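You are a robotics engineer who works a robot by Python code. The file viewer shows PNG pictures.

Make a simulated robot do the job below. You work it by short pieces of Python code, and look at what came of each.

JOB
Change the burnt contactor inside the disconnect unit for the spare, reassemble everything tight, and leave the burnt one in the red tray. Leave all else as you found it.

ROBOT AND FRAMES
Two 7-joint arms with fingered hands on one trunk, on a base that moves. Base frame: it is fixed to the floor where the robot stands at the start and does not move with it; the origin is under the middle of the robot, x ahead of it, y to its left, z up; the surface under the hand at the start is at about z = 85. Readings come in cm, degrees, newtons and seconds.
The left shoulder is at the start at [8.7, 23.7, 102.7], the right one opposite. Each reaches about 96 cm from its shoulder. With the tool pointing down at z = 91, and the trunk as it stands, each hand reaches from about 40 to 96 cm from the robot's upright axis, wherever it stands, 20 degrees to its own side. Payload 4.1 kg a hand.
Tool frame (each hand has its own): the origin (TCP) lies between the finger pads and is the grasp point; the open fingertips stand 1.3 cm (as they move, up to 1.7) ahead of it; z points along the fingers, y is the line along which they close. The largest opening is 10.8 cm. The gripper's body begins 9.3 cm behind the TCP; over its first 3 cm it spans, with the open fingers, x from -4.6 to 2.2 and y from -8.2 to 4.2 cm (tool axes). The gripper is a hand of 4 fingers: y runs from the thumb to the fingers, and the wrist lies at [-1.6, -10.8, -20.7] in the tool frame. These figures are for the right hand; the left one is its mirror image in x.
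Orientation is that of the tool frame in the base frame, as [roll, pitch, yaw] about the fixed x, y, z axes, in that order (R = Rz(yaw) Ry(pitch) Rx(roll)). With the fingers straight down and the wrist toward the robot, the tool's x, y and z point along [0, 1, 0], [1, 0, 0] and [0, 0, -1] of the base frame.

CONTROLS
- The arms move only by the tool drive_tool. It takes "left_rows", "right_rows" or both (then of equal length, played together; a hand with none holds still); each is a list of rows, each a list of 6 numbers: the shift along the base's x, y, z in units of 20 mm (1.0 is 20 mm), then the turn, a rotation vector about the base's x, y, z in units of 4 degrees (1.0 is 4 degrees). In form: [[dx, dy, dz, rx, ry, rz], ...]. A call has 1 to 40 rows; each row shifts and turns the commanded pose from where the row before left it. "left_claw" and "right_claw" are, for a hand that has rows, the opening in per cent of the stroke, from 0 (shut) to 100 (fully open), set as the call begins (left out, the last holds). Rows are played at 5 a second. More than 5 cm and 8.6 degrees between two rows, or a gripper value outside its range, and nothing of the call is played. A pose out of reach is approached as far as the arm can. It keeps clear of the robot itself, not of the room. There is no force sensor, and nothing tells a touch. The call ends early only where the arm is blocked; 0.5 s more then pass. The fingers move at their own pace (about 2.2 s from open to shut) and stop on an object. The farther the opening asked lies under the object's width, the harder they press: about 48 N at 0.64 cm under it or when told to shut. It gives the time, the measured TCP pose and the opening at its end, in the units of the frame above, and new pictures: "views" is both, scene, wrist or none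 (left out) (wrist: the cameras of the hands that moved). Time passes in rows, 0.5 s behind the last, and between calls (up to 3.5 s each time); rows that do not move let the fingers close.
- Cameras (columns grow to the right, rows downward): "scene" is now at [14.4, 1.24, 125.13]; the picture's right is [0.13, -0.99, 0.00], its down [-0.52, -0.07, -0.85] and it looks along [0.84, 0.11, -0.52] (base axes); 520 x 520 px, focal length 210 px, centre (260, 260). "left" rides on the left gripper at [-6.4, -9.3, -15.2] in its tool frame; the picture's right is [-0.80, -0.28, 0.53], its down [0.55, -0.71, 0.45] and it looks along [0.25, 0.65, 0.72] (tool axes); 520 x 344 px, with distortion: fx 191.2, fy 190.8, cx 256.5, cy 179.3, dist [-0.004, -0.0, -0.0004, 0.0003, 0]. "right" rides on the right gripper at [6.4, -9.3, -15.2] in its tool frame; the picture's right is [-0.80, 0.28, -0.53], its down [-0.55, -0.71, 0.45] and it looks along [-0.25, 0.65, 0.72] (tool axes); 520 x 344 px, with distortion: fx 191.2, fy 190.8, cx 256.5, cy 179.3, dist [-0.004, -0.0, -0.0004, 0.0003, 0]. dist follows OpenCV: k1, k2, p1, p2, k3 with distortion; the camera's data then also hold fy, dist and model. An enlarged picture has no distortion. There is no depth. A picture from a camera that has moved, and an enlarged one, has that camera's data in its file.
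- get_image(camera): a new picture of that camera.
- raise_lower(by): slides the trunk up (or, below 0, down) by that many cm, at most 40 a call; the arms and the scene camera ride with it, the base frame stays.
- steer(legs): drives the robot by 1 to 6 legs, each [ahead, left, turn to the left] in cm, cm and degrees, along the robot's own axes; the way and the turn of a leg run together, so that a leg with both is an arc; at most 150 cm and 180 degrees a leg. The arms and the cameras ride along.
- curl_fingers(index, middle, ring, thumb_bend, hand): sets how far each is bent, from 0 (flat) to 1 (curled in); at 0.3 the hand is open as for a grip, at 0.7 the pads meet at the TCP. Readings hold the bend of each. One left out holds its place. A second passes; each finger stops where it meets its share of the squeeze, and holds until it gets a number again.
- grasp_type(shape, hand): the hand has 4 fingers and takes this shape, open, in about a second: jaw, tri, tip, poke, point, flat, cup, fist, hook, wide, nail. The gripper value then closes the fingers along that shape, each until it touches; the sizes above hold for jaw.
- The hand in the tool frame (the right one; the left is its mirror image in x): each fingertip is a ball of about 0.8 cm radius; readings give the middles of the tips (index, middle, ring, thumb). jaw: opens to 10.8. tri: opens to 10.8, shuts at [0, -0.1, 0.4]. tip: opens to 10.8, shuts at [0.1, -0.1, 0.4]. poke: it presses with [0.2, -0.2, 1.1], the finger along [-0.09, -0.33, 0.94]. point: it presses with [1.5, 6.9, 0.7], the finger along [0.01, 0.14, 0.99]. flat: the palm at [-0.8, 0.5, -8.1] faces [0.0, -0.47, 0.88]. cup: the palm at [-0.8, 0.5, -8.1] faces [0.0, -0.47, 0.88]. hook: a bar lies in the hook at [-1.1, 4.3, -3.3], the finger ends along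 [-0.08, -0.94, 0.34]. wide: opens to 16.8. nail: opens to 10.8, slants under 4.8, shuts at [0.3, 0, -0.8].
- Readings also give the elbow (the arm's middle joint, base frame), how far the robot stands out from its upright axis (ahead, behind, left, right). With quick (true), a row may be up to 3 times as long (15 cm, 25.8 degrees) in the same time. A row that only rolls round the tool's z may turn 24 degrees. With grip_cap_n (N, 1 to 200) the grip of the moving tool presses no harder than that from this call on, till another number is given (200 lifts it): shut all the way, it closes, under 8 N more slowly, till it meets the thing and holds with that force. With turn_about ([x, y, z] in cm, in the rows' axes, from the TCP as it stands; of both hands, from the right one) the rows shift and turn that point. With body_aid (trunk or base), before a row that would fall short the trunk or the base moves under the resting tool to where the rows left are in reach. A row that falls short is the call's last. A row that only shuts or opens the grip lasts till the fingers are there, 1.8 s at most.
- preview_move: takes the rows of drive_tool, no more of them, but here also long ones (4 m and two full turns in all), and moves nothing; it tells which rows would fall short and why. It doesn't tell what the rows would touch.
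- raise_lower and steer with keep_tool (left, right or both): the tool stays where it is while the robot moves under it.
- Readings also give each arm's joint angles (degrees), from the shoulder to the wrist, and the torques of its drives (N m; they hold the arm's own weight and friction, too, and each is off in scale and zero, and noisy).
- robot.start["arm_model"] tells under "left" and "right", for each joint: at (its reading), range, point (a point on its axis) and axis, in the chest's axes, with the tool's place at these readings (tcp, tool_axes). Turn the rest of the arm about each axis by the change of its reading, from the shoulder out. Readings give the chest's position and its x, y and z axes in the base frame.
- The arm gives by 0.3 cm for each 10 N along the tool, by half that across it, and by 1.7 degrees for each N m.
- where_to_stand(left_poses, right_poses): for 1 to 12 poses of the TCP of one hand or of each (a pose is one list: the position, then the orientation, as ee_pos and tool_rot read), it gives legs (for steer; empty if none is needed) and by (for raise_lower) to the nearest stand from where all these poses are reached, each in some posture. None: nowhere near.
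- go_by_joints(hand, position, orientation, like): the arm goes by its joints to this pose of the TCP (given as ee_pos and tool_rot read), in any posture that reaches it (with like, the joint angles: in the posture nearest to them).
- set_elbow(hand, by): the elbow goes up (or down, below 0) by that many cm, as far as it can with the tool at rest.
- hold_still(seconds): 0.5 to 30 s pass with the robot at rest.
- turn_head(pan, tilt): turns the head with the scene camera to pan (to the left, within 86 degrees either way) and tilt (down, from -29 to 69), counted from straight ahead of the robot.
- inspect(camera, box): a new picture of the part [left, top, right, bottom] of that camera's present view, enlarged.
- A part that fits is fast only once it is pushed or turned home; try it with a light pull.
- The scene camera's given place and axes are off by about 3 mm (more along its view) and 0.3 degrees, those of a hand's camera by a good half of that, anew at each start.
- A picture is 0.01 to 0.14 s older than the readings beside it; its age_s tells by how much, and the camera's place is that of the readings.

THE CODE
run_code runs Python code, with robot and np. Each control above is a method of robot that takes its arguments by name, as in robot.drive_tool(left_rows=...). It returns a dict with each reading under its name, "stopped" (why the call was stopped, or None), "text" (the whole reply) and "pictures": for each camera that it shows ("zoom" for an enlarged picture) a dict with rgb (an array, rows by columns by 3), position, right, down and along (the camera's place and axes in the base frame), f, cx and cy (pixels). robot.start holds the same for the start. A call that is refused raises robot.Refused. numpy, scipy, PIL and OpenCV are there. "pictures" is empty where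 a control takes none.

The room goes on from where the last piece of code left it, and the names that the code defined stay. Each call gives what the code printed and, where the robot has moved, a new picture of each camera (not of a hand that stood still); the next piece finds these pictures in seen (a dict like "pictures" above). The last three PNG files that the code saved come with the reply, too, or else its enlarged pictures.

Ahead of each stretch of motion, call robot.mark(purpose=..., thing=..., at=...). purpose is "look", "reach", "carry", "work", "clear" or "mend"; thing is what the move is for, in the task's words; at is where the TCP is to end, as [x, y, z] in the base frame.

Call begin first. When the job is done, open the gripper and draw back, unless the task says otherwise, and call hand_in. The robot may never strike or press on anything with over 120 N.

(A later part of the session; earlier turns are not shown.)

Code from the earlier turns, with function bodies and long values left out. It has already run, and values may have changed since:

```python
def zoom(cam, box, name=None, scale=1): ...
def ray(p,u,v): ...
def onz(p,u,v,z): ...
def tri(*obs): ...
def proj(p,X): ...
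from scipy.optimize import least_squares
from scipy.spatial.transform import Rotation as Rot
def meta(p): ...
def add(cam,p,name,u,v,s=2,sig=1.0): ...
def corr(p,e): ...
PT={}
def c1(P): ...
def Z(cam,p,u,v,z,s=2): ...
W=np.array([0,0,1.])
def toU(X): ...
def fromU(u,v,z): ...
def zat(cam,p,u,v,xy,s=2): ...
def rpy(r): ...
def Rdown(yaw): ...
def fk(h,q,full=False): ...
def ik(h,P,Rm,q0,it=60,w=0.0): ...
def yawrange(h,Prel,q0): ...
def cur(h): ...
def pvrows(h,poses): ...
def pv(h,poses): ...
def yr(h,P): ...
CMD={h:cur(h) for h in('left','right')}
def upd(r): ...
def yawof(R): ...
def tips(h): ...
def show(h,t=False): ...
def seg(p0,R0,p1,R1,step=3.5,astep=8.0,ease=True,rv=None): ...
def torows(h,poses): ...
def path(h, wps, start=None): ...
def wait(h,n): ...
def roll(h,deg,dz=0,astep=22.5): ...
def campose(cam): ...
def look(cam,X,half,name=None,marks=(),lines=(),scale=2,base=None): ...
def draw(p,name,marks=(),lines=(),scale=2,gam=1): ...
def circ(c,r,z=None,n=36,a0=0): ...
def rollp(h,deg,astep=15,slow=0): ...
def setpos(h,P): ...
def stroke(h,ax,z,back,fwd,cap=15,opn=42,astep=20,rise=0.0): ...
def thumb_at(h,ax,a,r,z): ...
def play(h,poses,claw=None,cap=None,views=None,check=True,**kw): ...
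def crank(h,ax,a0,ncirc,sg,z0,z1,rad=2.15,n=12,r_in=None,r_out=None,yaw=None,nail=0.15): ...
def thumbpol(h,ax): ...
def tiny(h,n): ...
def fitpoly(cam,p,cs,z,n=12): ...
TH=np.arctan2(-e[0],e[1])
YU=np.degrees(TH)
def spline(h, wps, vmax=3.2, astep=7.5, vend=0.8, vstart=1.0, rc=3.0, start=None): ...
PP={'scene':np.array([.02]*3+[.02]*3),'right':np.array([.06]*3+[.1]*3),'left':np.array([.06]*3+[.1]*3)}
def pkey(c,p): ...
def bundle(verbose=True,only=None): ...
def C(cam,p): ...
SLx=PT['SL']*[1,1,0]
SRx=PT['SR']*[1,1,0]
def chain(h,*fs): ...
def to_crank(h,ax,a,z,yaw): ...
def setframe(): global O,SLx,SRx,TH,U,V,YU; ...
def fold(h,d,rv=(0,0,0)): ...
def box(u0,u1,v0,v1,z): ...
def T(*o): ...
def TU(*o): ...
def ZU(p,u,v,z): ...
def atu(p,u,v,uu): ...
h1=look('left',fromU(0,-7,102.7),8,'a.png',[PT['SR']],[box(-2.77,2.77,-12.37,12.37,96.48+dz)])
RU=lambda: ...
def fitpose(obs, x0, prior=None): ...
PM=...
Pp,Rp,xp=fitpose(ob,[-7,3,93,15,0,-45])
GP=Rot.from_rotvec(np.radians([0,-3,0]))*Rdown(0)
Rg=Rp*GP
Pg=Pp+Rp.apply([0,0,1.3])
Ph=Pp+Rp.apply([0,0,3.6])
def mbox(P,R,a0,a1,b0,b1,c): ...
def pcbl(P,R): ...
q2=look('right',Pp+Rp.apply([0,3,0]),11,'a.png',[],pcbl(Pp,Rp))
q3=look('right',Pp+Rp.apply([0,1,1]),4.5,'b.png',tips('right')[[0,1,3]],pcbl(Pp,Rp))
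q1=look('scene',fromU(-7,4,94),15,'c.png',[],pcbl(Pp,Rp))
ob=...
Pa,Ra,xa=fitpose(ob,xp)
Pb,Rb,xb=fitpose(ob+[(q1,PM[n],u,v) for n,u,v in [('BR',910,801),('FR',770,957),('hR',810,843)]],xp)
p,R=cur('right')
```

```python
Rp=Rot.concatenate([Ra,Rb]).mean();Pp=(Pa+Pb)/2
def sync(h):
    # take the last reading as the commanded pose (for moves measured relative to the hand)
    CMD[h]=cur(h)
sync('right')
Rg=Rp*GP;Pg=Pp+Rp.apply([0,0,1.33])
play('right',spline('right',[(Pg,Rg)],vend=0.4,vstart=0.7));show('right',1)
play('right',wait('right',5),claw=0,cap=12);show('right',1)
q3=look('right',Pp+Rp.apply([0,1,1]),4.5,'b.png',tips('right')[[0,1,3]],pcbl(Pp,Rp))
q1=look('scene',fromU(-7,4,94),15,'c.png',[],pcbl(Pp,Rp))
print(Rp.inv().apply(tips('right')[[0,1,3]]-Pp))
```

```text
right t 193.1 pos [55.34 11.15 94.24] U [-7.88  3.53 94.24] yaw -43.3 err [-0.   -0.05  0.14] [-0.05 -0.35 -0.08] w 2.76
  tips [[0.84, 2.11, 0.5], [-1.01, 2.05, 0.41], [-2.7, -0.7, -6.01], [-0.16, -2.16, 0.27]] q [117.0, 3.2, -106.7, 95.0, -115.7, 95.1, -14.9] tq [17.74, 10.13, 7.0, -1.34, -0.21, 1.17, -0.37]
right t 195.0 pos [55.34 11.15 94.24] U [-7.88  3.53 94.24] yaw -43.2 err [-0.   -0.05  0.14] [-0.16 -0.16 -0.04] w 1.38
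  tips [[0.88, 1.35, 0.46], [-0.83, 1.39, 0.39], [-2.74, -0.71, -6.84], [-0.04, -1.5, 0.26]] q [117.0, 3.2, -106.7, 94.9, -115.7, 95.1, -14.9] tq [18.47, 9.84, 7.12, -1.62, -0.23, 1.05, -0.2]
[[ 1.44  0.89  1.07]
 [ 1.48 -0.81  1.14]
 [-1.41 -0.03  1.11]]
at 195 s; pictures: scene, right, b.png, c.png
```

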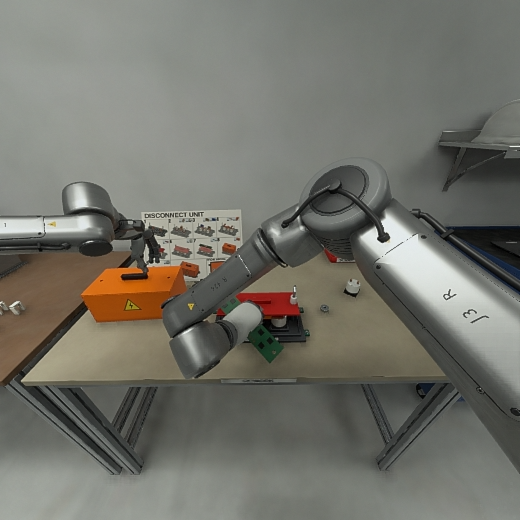

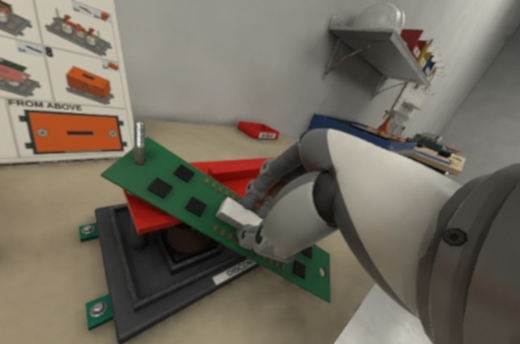

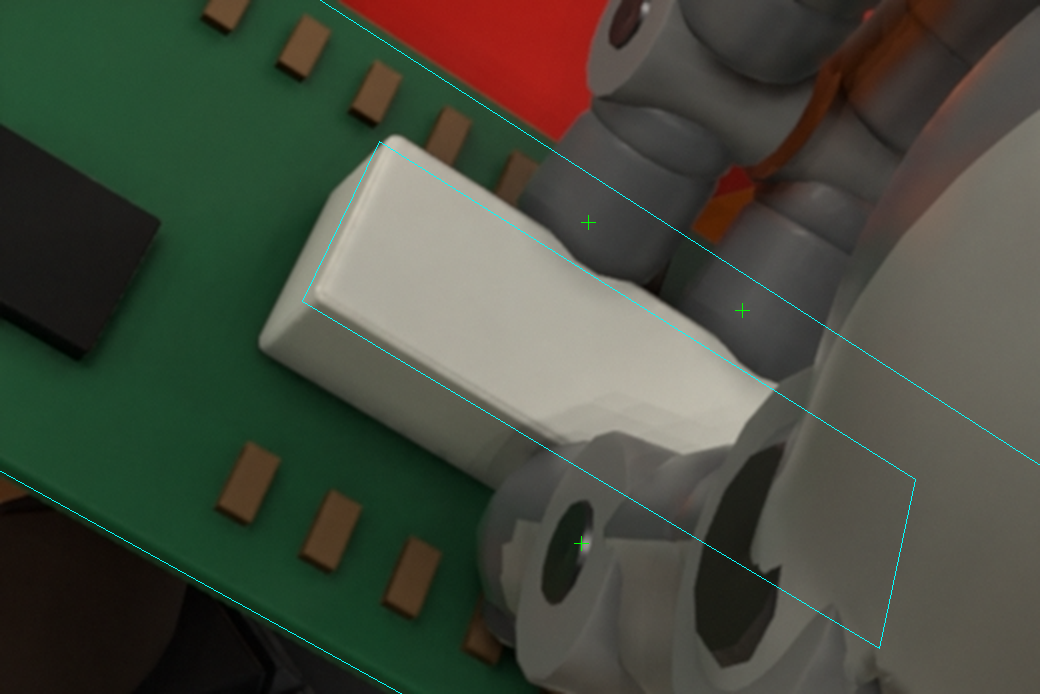

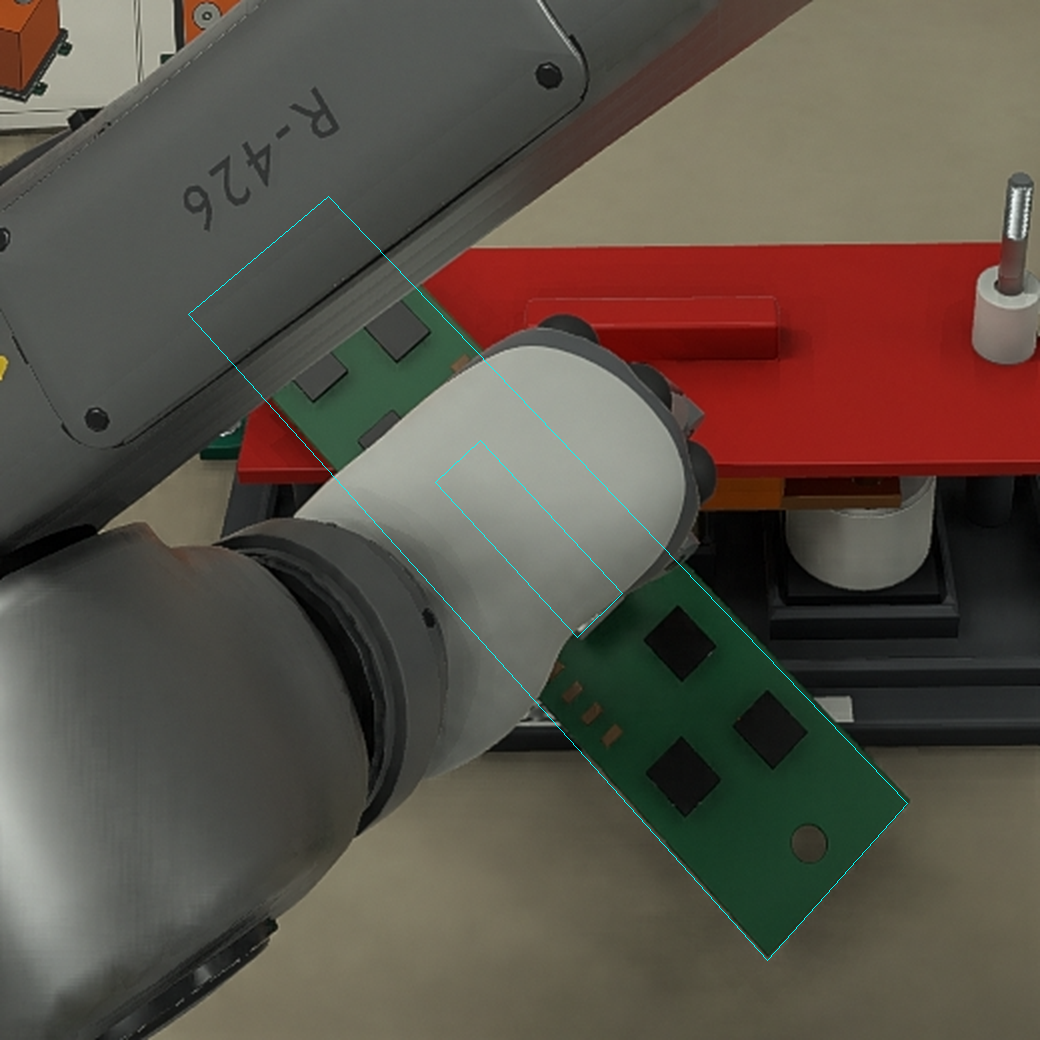

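```python
def about(h,pt,rv,n,shift=(0,0,0)):
    p,R=CMD[h];out=[];w=np.ones(n);w[0]=w[-1]=.5
    for t in np.cumsum(w)/w.sum():
        D=Rot.from_rotvec(np.array(rv)*t);out.append((pt+D.apply(p-pt)+np.array(shift)*t,D*R))
    return out
nrm=Rp.apply([0,0,1]);ax=np.cross(nrm,W);rv=ax/np.linalg.norm(ax)*np.arccos(nrm[2])
H=Pp+Rp.apply([0,11.19,-.125]);print(toU(H),np.degrees(np.linalg.norm(rv)))
robot.mark(purpose='carry',thing='circuit board',at=list(fromU(-10,-36,86.7)))
play('right',about('right',H,rv,10));show('right',1)
D=Rot.from_rotvec(rv);Pp=H+D.apply(Pp-H);Rp=D*Rp
q2=look('right',Pp+Rp.apply([0,4,0]),12,'a.png',[],pcbl(Pp,Rp));q3=look('right',Pp+Rp.apply([0,1,1]),4.5,'b.png',tips('right')[[0,1,3]],pcbl(Pp,Rp))
q1=look('scene',fromU(-7,4,96),15,'c.png',[],pcbl(Pp,Rp))
```

```text
[-0.19 11.34 96.97] 29.640167160972478
right t 197.5 pos [54.97 11.01 98.66] U [-8.27  3.45 98.66] yaw -37.9 err [-0.01 -0.12  0.24] [-0.09 -0.44  0.06] w 1.31
  tips [[0.88, 1.35, 0.46], [-0.96, 1.33, 0.37], [-2.77, -0.43, -7.04], [-0.04, -1.5, 0.26]] q [115.5, 13.5, -97.7, 83.5, -95.3, 90.8, -51.6] tq [20.78, 9.84, 8.86, -3.37, 0.08, 0.85, -0.31]
at 197 s; pictures: scene, right, a.png, b.png, c.png
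```

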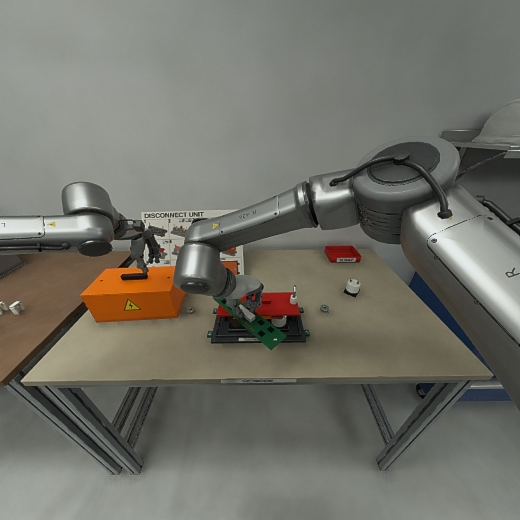

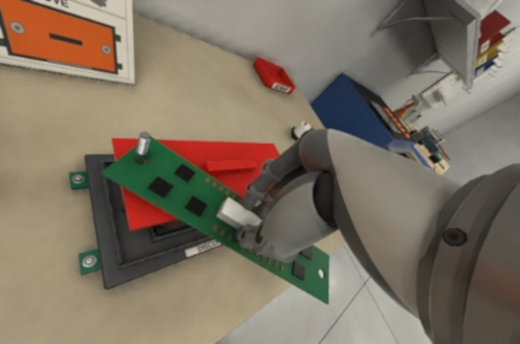

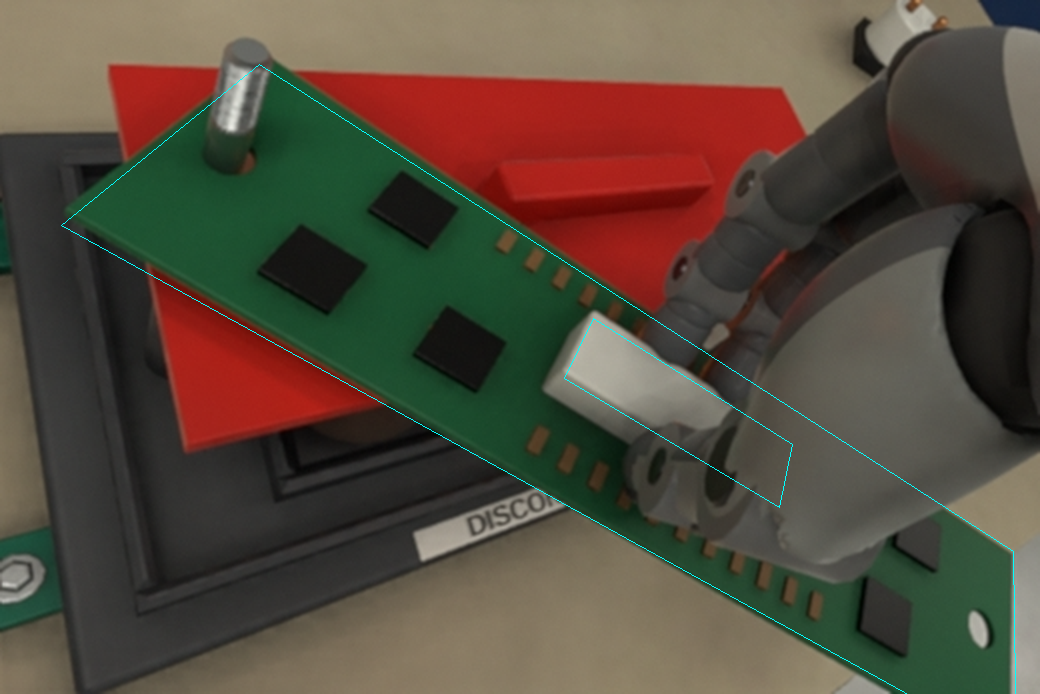

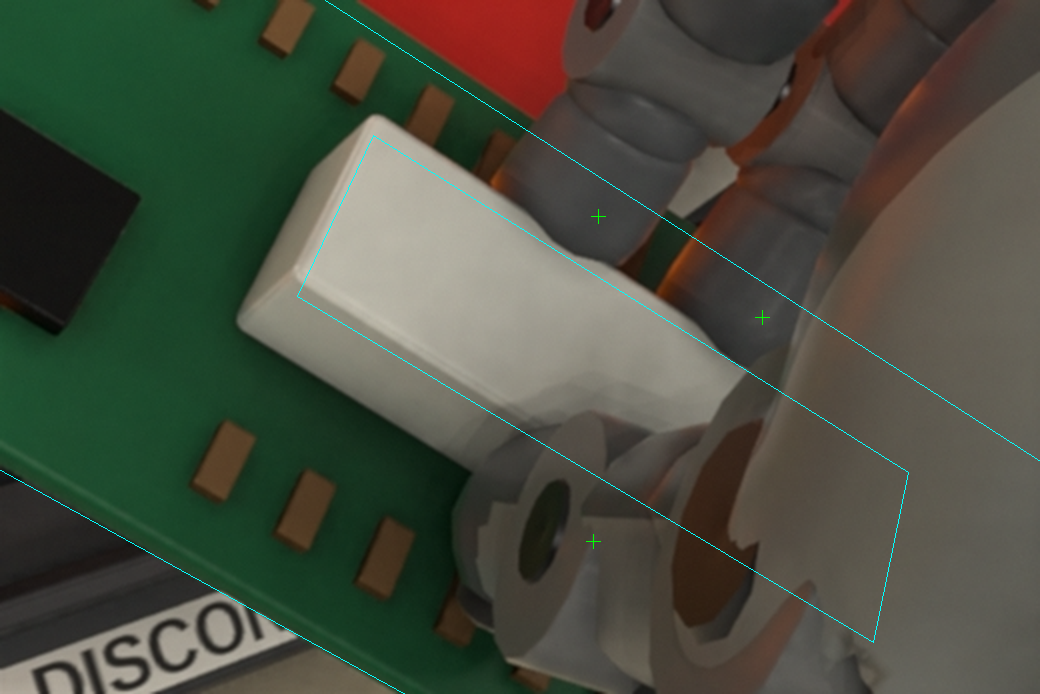

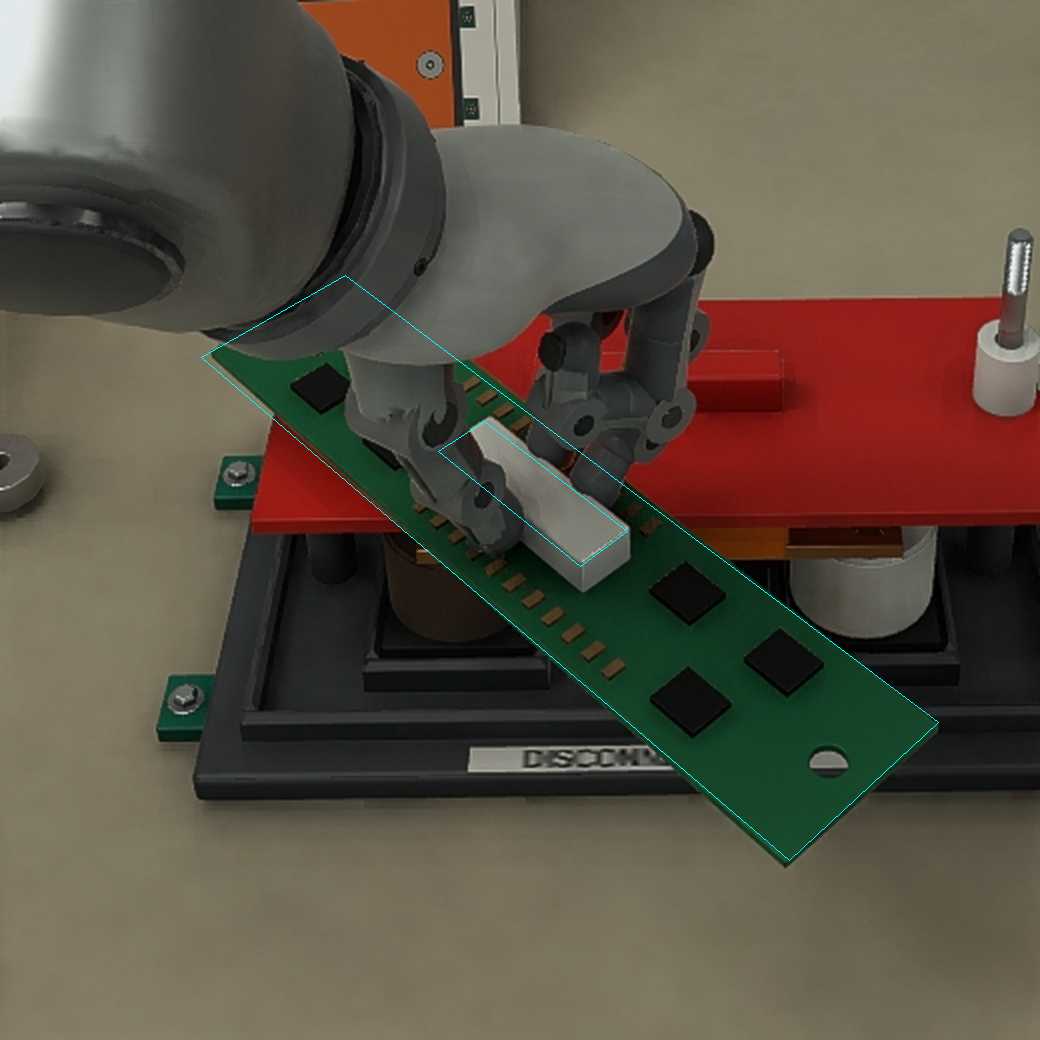

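```python
p,R=CMD['right'];b=Rp.apply([0,1,0])
play('right',spline('right',[(p+0.12*b+[0,0,0.3],),(p+0.12*b+[0,0,2.2],)],vstart=0.3,vmax=0.6,vend=0.5,rc=0.1));show('right',1)
Pp=Pp+0.12*b+[0,0,2.2]
q2=look('right',Pp+Rp.apply([0,4,0]),12,'a.png',[],pcbl(Pp,Rp))
```

```text
right t 199.0 pos [ 55.11  11.08 100.87] U [ -8.12   3.5  100.87] yaw -37.9 err [ 0.06 -0.14  0.25] [-0.09 -0.44  0.06] w 1.36
  tips [[0.88, 1.35, 0.46], [-0.96, 1.33, 0.37], [-2.77, -0.43, -7.04], [-0.04, -1.5, 0.26]] q [117.0, 14.6, -96.6, 83.3, -94.1, 91.9, -53.1] tq [20.41, 9.45, 9.18, -3.0, 0.08, 0.79, -0.28]
at 199 s; pictures: scene, right, a.png
```

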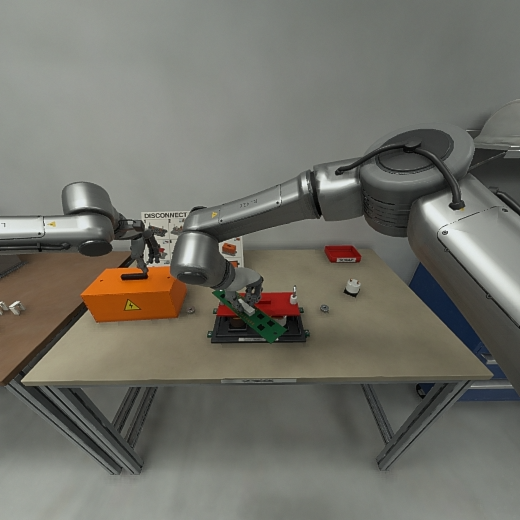

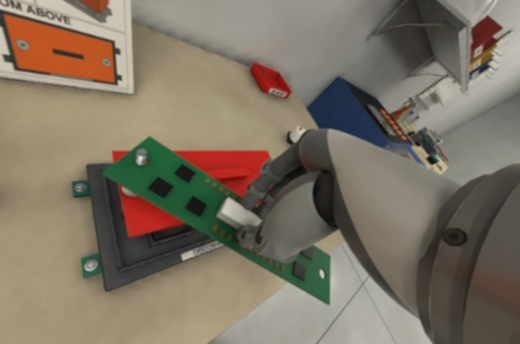

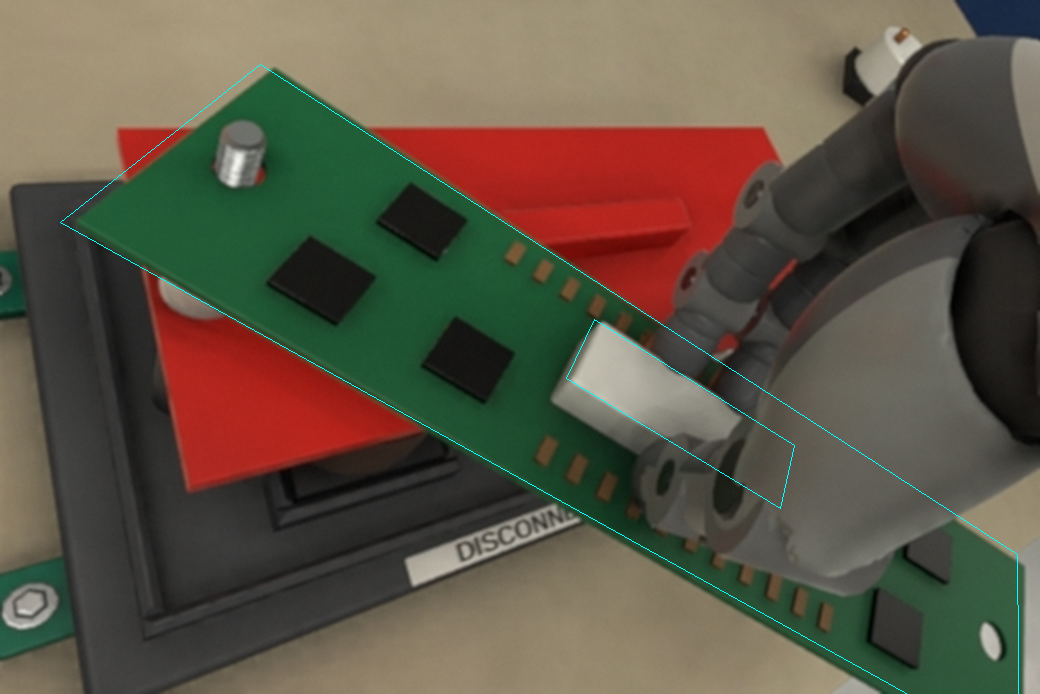

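```python
p,R=CMD['right'];Rin=R.inv()*Rp;Pin=R.inv().apply(Pp-p);print(Pin)
def toolfor(P,Robj,Pin,Rin):
    Rt=Robj*Rin.inv();return np.array(P)-Rt.apply(Pin),Rt
Pt,Rt=toolfor(fromU(-10,-37,85.4),RU(),Pin,Rin)
play('right',spline('right',[(p+[0,0,4.2],),(Pt*[1,1,0]+[0,0,104],Rt),(Pt+[0,0,1.2],)],vstart=0.5,vmax=2.4,vend=0.6,rc=1.8));show('right',1)
Pp=fromU(-10,-37,86.6);Rp=RU()
q2=look('right',Pp+Rp.apply([0,4,0]),12,'a.png',[],pcbl(Pp,Rp));q1=look('scene',Pp,14,'c.png',[],pcbl(Pp,Rp))
```

```text
[-0.   -0.07  1.33]
right t 205.3 pos [ 59.08 -29.61  88.05] U [ -9.87 -37.35  88.05] yaw 8.1 err [ 0.17 -0.33  0.12] [ 0.23 -0.17  0.06] w 1.26
  tips [[0.88, 1.35, 0.46], [-0.96, 1.33, 0.37], [-2.77, -0.43, -7.04], [-0.06, -1.63, 0.27]] q [90.5, 78.5, -106.8, 113.4, -129.0, 37.2, -109.1] tq [16.65, 3.52, 10.45, 0.36, 0.14, -0.21, -0.28]
at 205 s; pictures: scene, right, a.png, c.png
```

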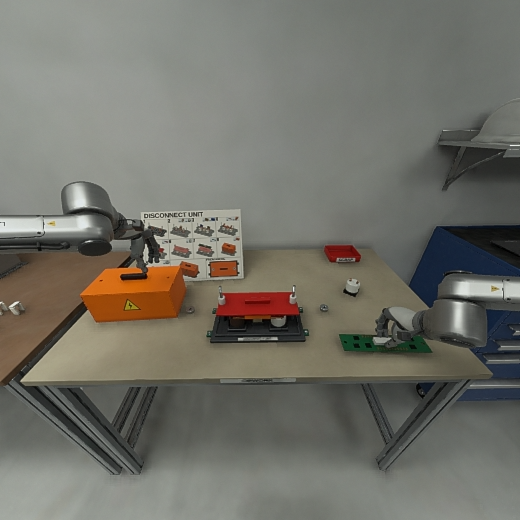

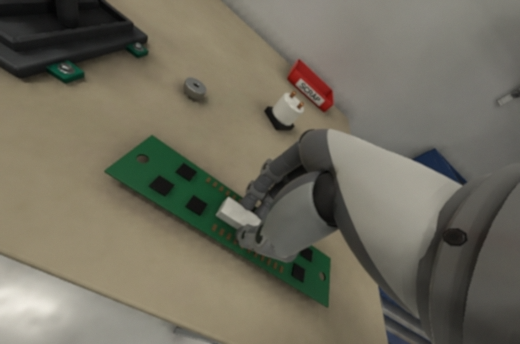

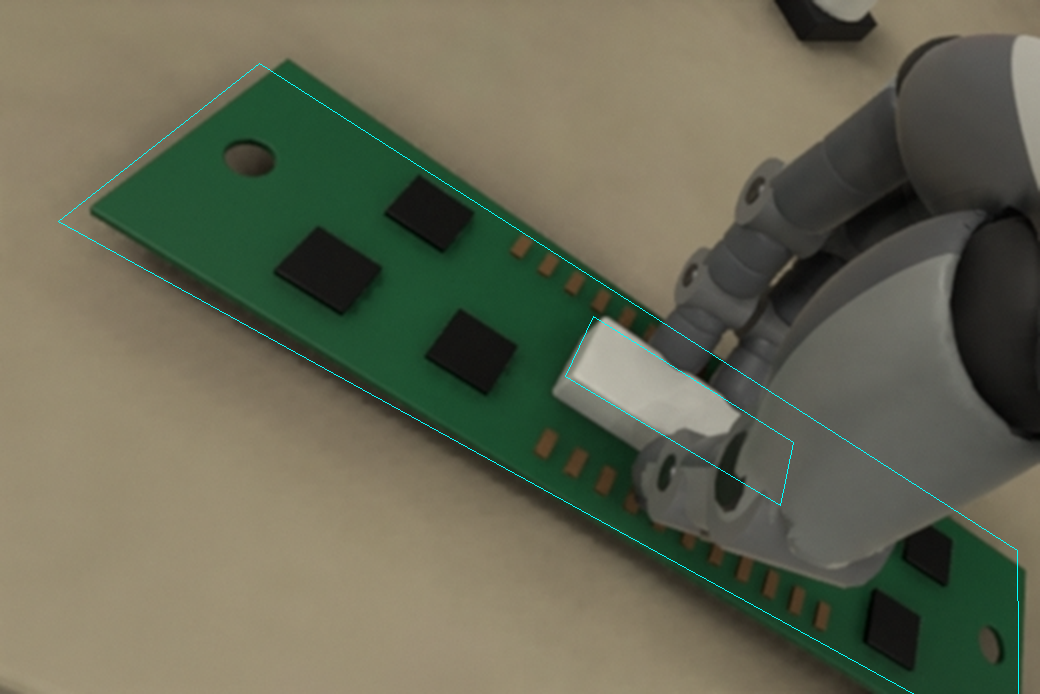

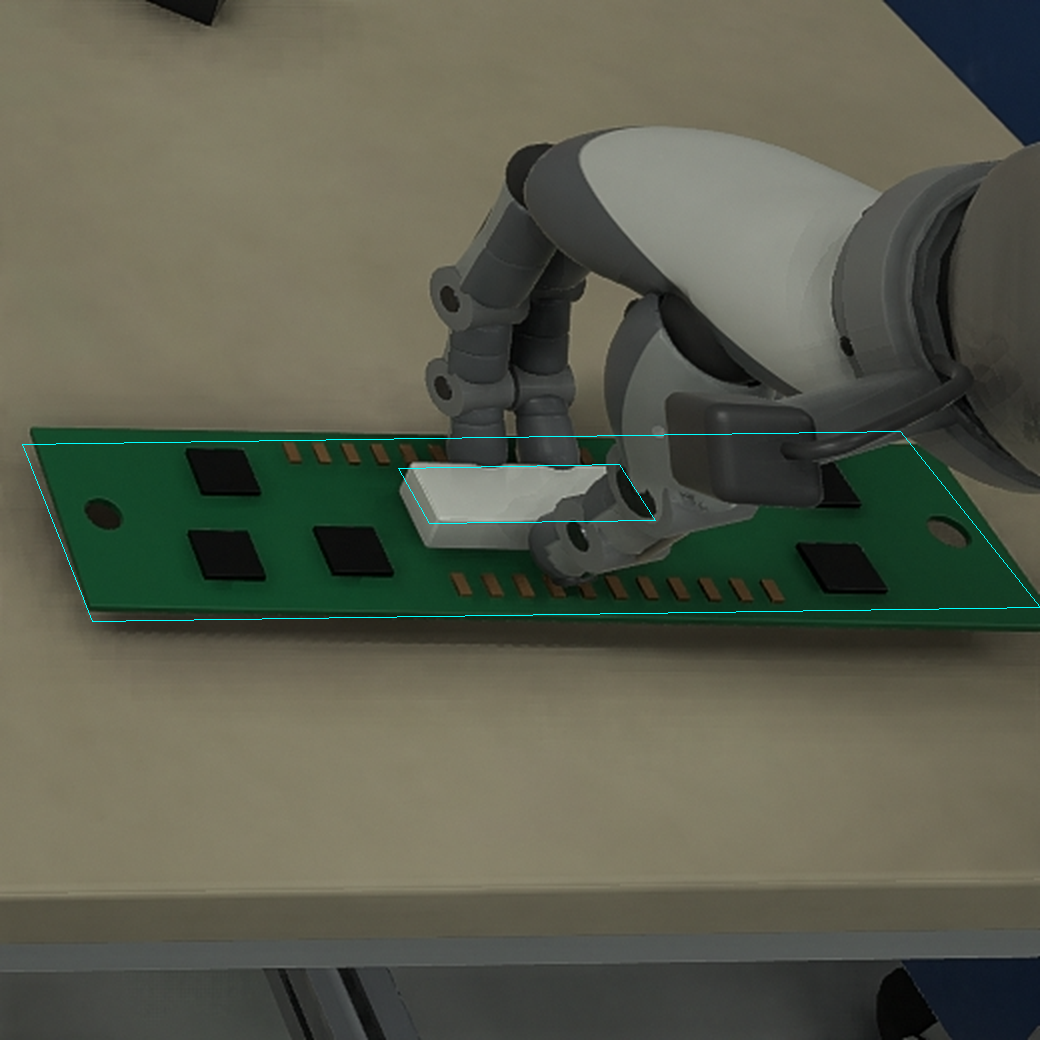

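```python
play('right',path('right',[(Pt-[0,0,0.15],None,0.45)]));show('right')
robot.mark(purpose='clear',thing='circuit board',at=list(Pt+[0,0,6]))
play('right',wait('right',2),claw=33);show('right')
fold('right',[0.05,-0.2,0.15])
robot.mark(purpose='reach',thing='right spacer',at=list(SRx+[0,0,95.7]))
play('right',spline('right',[(Pt+[0,0,10],),(fromU(-3,-18,105),),(SRx+[0,0,104],YU),(SRx+[0,0,99.0],)],rc=3));show('right',1)
q2=look('right',SRx+[0,0,96.5],4.5,'a.png',[PT['SR']],[circ(SRx,1.0,96.23),circ(SRx,1.0,93.85)]);q1=look('scene',fromU(-10,-37,85.4),14,'c.png')
q3=look('scene',SLx+[0,0,96.5],4.5,'b.png',[PT['SL']],[circ(SLx,1.0,96.23),circ(SLx,1.0,93.85)])
```

```text
right t 206.8 pos [ 59.02 -29.58  86.7 ] U [ -9.93 -37.31  86.7 ] yaw 8.0 err [ 0.11 -0.3   0.12] [ 0.23 -0.17 -0.04] w 1.27
right t 209.3 pos [ 59.11 -29.54  86.67] U [ -9.84 -37.28  86.67] yaw 8.1 err [ 0.2  -0.26  0.09] [ 0.13 -0.18  0.06] w 3.64
right t 213.7 pos [65.37 -2.16 98.9 ] U [  0.19 -11.05  98.9 ] yaw 7.8 err [ 0.17  0.16 -0.1 ] [ 0.04 -0.3  -0.24] w 3.41
  tips [[1.05, 2.51, 0.44], [-0.9, 2.46, 0.45], [-2.73, -0.73, -5.98], [-0.24, -2.61, 0.32]] q [107.3, 43.6, -100.5, 94.4, -106.1, 54.6, -104.7] tq [22.87, 5.9, 10.28, -2.51, 0.22, -0.01, -0.43]
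at 214 s; pictures: scene, right, a.png, c.png, b.png
```

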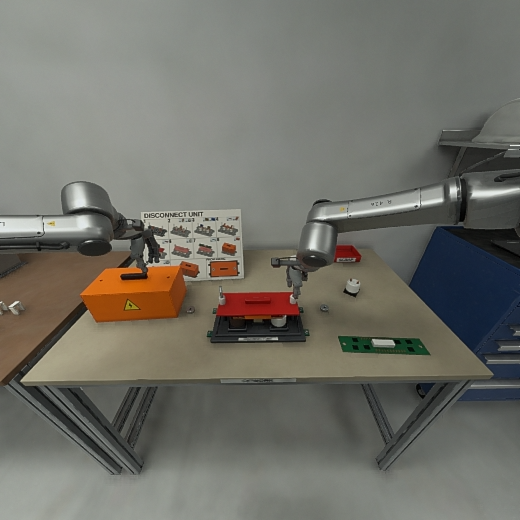

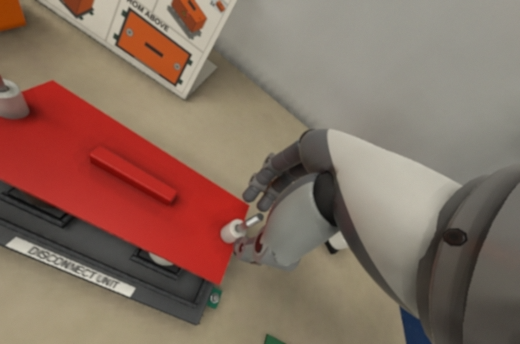

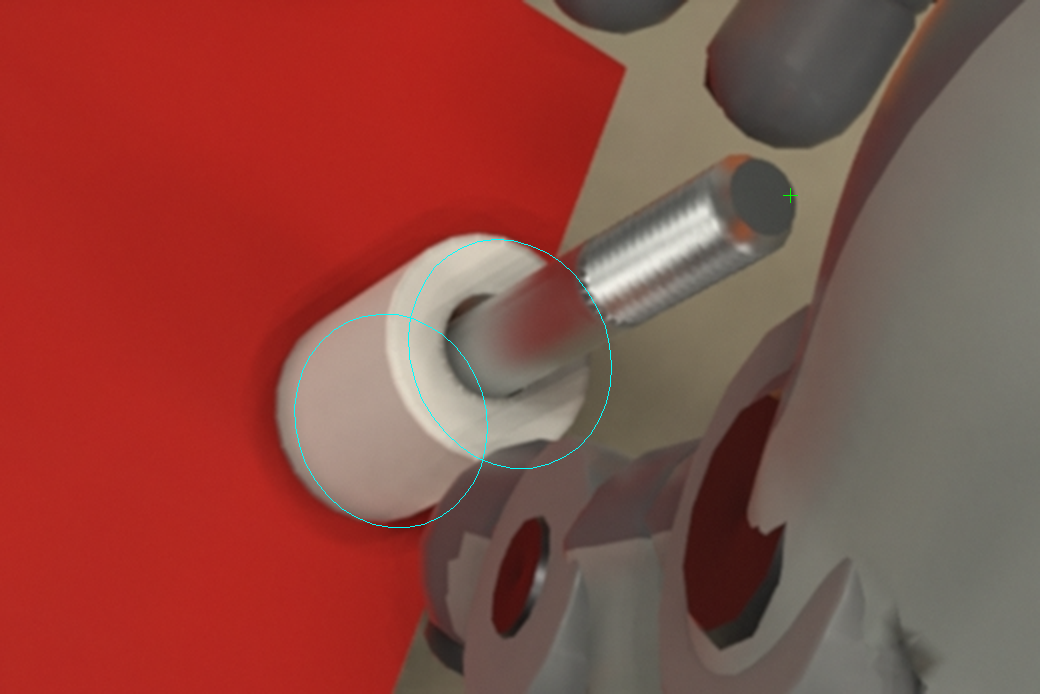

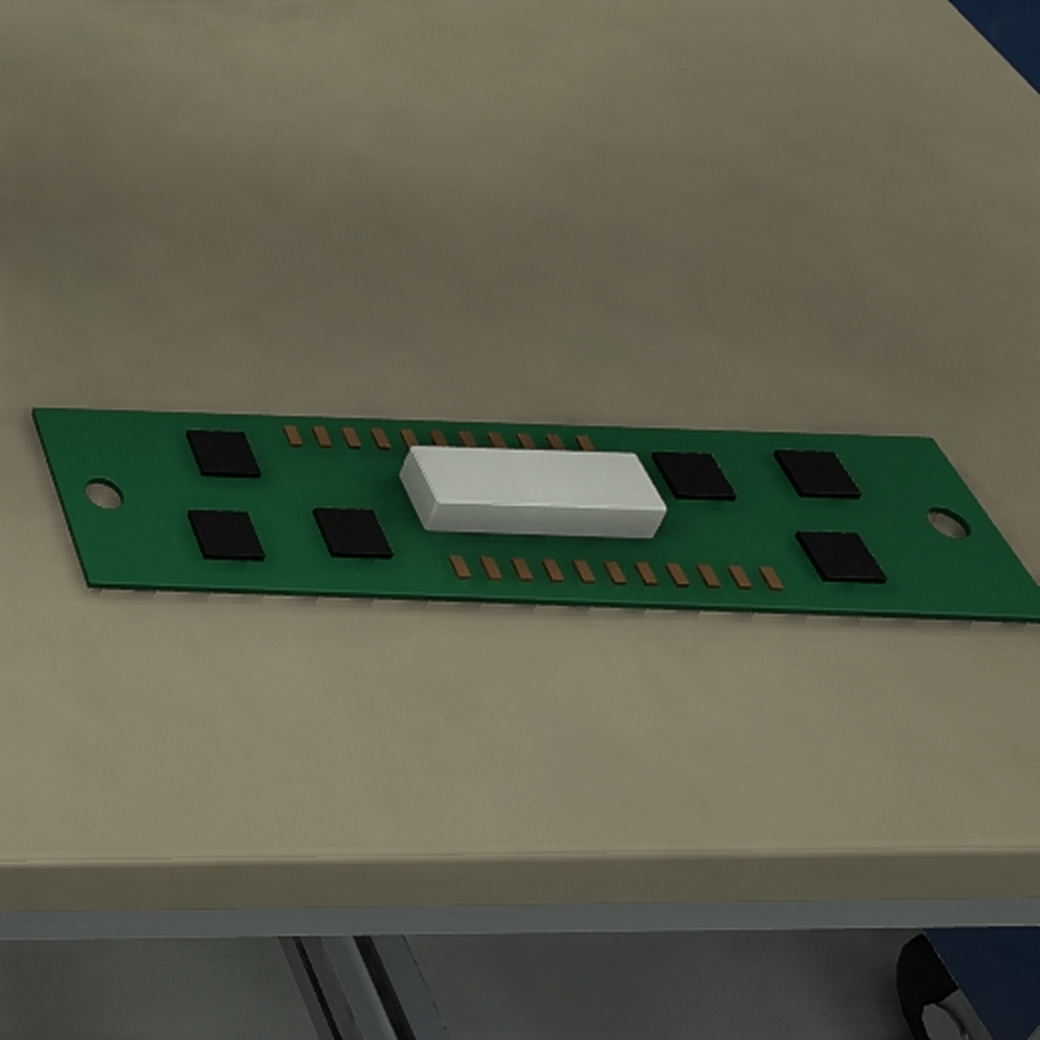

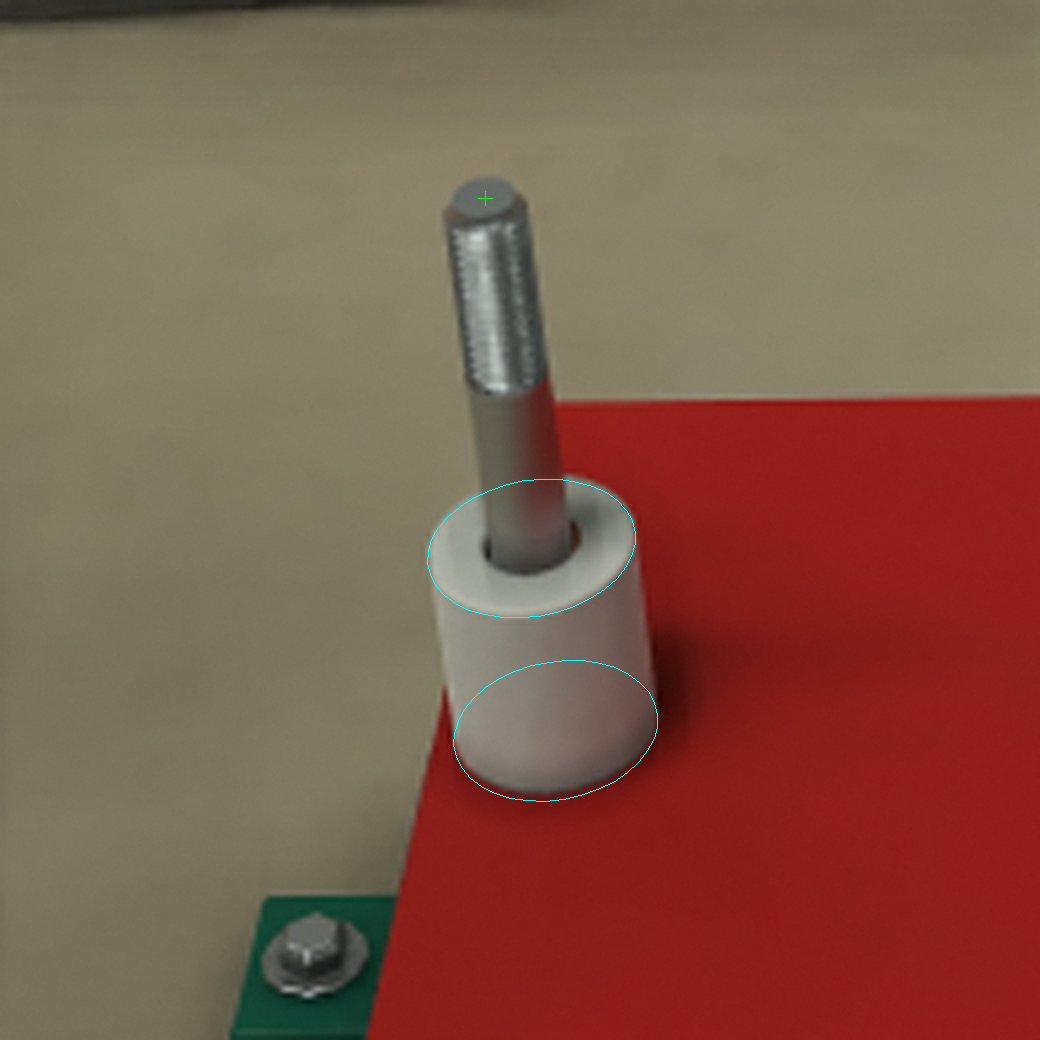

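```python
qPCB=q1
PP['right']=np.array([.09]*3+[.12]*3);PP['left']=PP['right']
add('right',q2,'SR',763,198,sig=2)
play('right',spline('right',[(SRx+[0,0,95.75],)],vend=0.5));show('right')
play('right',wait('right',3),claw=0,cap=10);show('right',1)
SPR=fromU(-2,-22,0)
robot.mark(purpose='carry',thing='right spacer',at=list(SPR+[0,0,87]))
play('right',spline('right',[(SRx+[0,0,99.5],)],vstart=0.4,vmax=0.9,vend=0.8));show('right',1)
q2=look('right',SRx+[0,0,99.5],4.5,'a.png',[PT['SR']],[circ(SRx,1.0,96.23+3.75),circ(SRx,1.0,93.93+3.75)])
q3=look('scene',SRx+[0,0,99],4.5,'b.png',[PT['SR']],[circ(SRx,1.0,96.23+3.75),circ(SRx,1.0,93.93+3.75)])
```

```text
right t 215.0 pos [65.23 -2.34 95.7 ] U [  0.03 -11.21  95.7 ] yaw 7.8 err [ 0.03 -0.02 -0.05] [ 0.04 -0.3  -0.24] w 3.41
right t 216.9 pos [65.23 -2.36 95.71] U [  0.02 -11.23  95.71] yaw 7.8 err [ 0.03 -0.04 -0.04] [ 0.04 -0.3  -0.24] w 1.33
  tips [[0.9, 1.07, 0.38], [-1.02, 0.97, 0.36], [-2.64, -0.7, -6.56], [-0.05, -1.81, 0.24]] q [104.8, 42.2, -101.4, 94.7, -110.0, 53.5, -101.6] tq [23.12, 6.04, 10.21, -2.32, 0.16, -0.05, -0.3]
right t 218.4 pos [65.31 -2.37 99.26] U [  0.1  -11.25  99.26] yaw 7.8 err [ 0.11 -0.05 -0.24] [ 0.15 -0.38 -0.24] w 1.13
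  tips [[0.9, 1.07, 0.38], [-0.87, 1.01, 0.34], [-2.78, -0.5, -7.14], [-0.05, -1.81, 0.24]] q [107.4, 44.1, -99.8, 94.7, -105.8, 55.2, -105.2] tq [22.47, 4.65, 10.32, -1.65, 0.46, -0.14, -0.26]
at 218 s; pictures: scene, right, a.png, b.png
```

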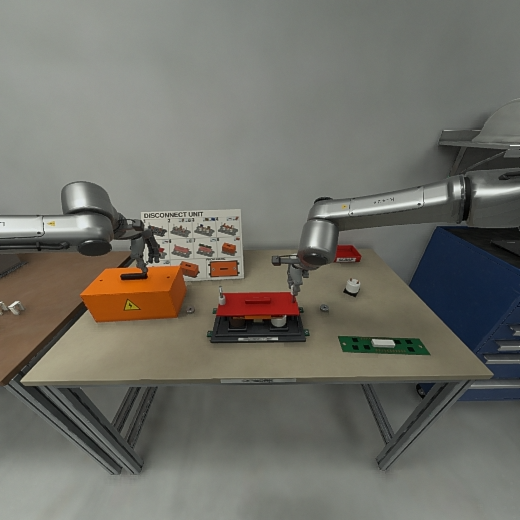

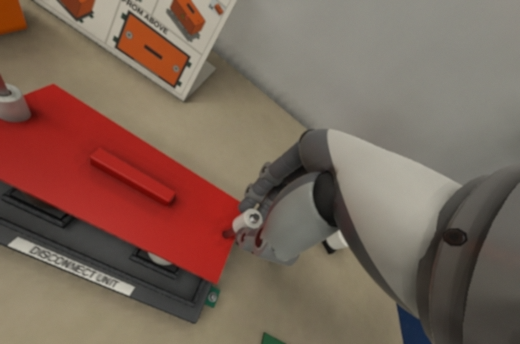

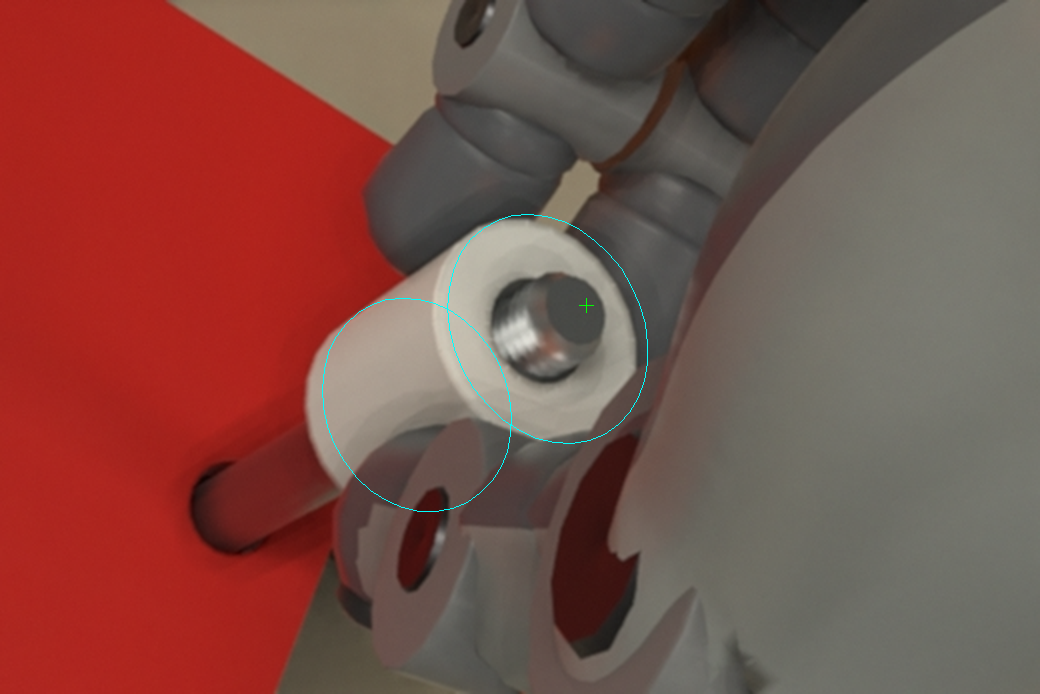

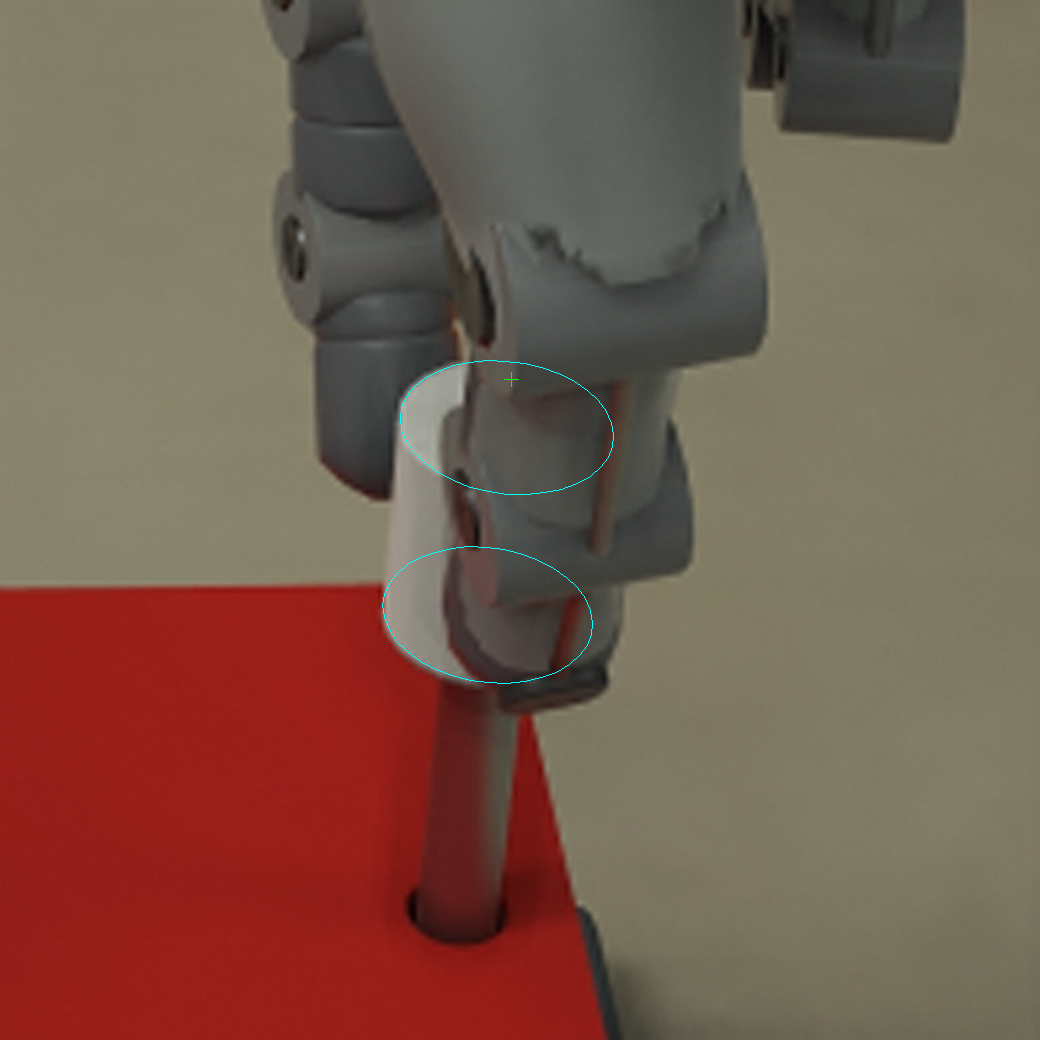

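```python
play('right',spline('right',[(SRx+[0,0,105],),(SPR+[0,0,104],),(SPR+[0,0,87.7],)],vstart=0.8,vend=0.6,rc=1.8));show('right',1)
q2=look('right',SPR+[0,0,87.2],4.5,'a.png',[],[circ(SPR,1.0,96.23-8.05),circ(SPR,1.0,93.93-8.05)])
q3=look('scene',SPR+[0,0,87.2],4.5,'b.png',[],[circ(SPR,1.0,96.23-8.05),circ(SPR,1.0,93.93-8.05)])
```

```text
right t 221.9 pos [ 64.72 -13.33  87.61] U [ -2.01 -22.02  87.61] yaw 7.8 err [-0.01 -0.02 -0.09] [ 0.14 -0.28 -0.24] w 1.07
  tips [[0.98, 1.1, 0.44], [-0.87, 1.01, 0.34], [-2.78, -0.5, -7.14], [0.03, -1.7, 0.37]] q [95.2, 53.0, -104.3, 100.7, -121.8, 46.7, -101.1] tq [22.08, 5.08, 10.14, -0.9, 0.22, 0.03, -0.38]
at 222 s; pictures: scene, right, a.png, b.png
```

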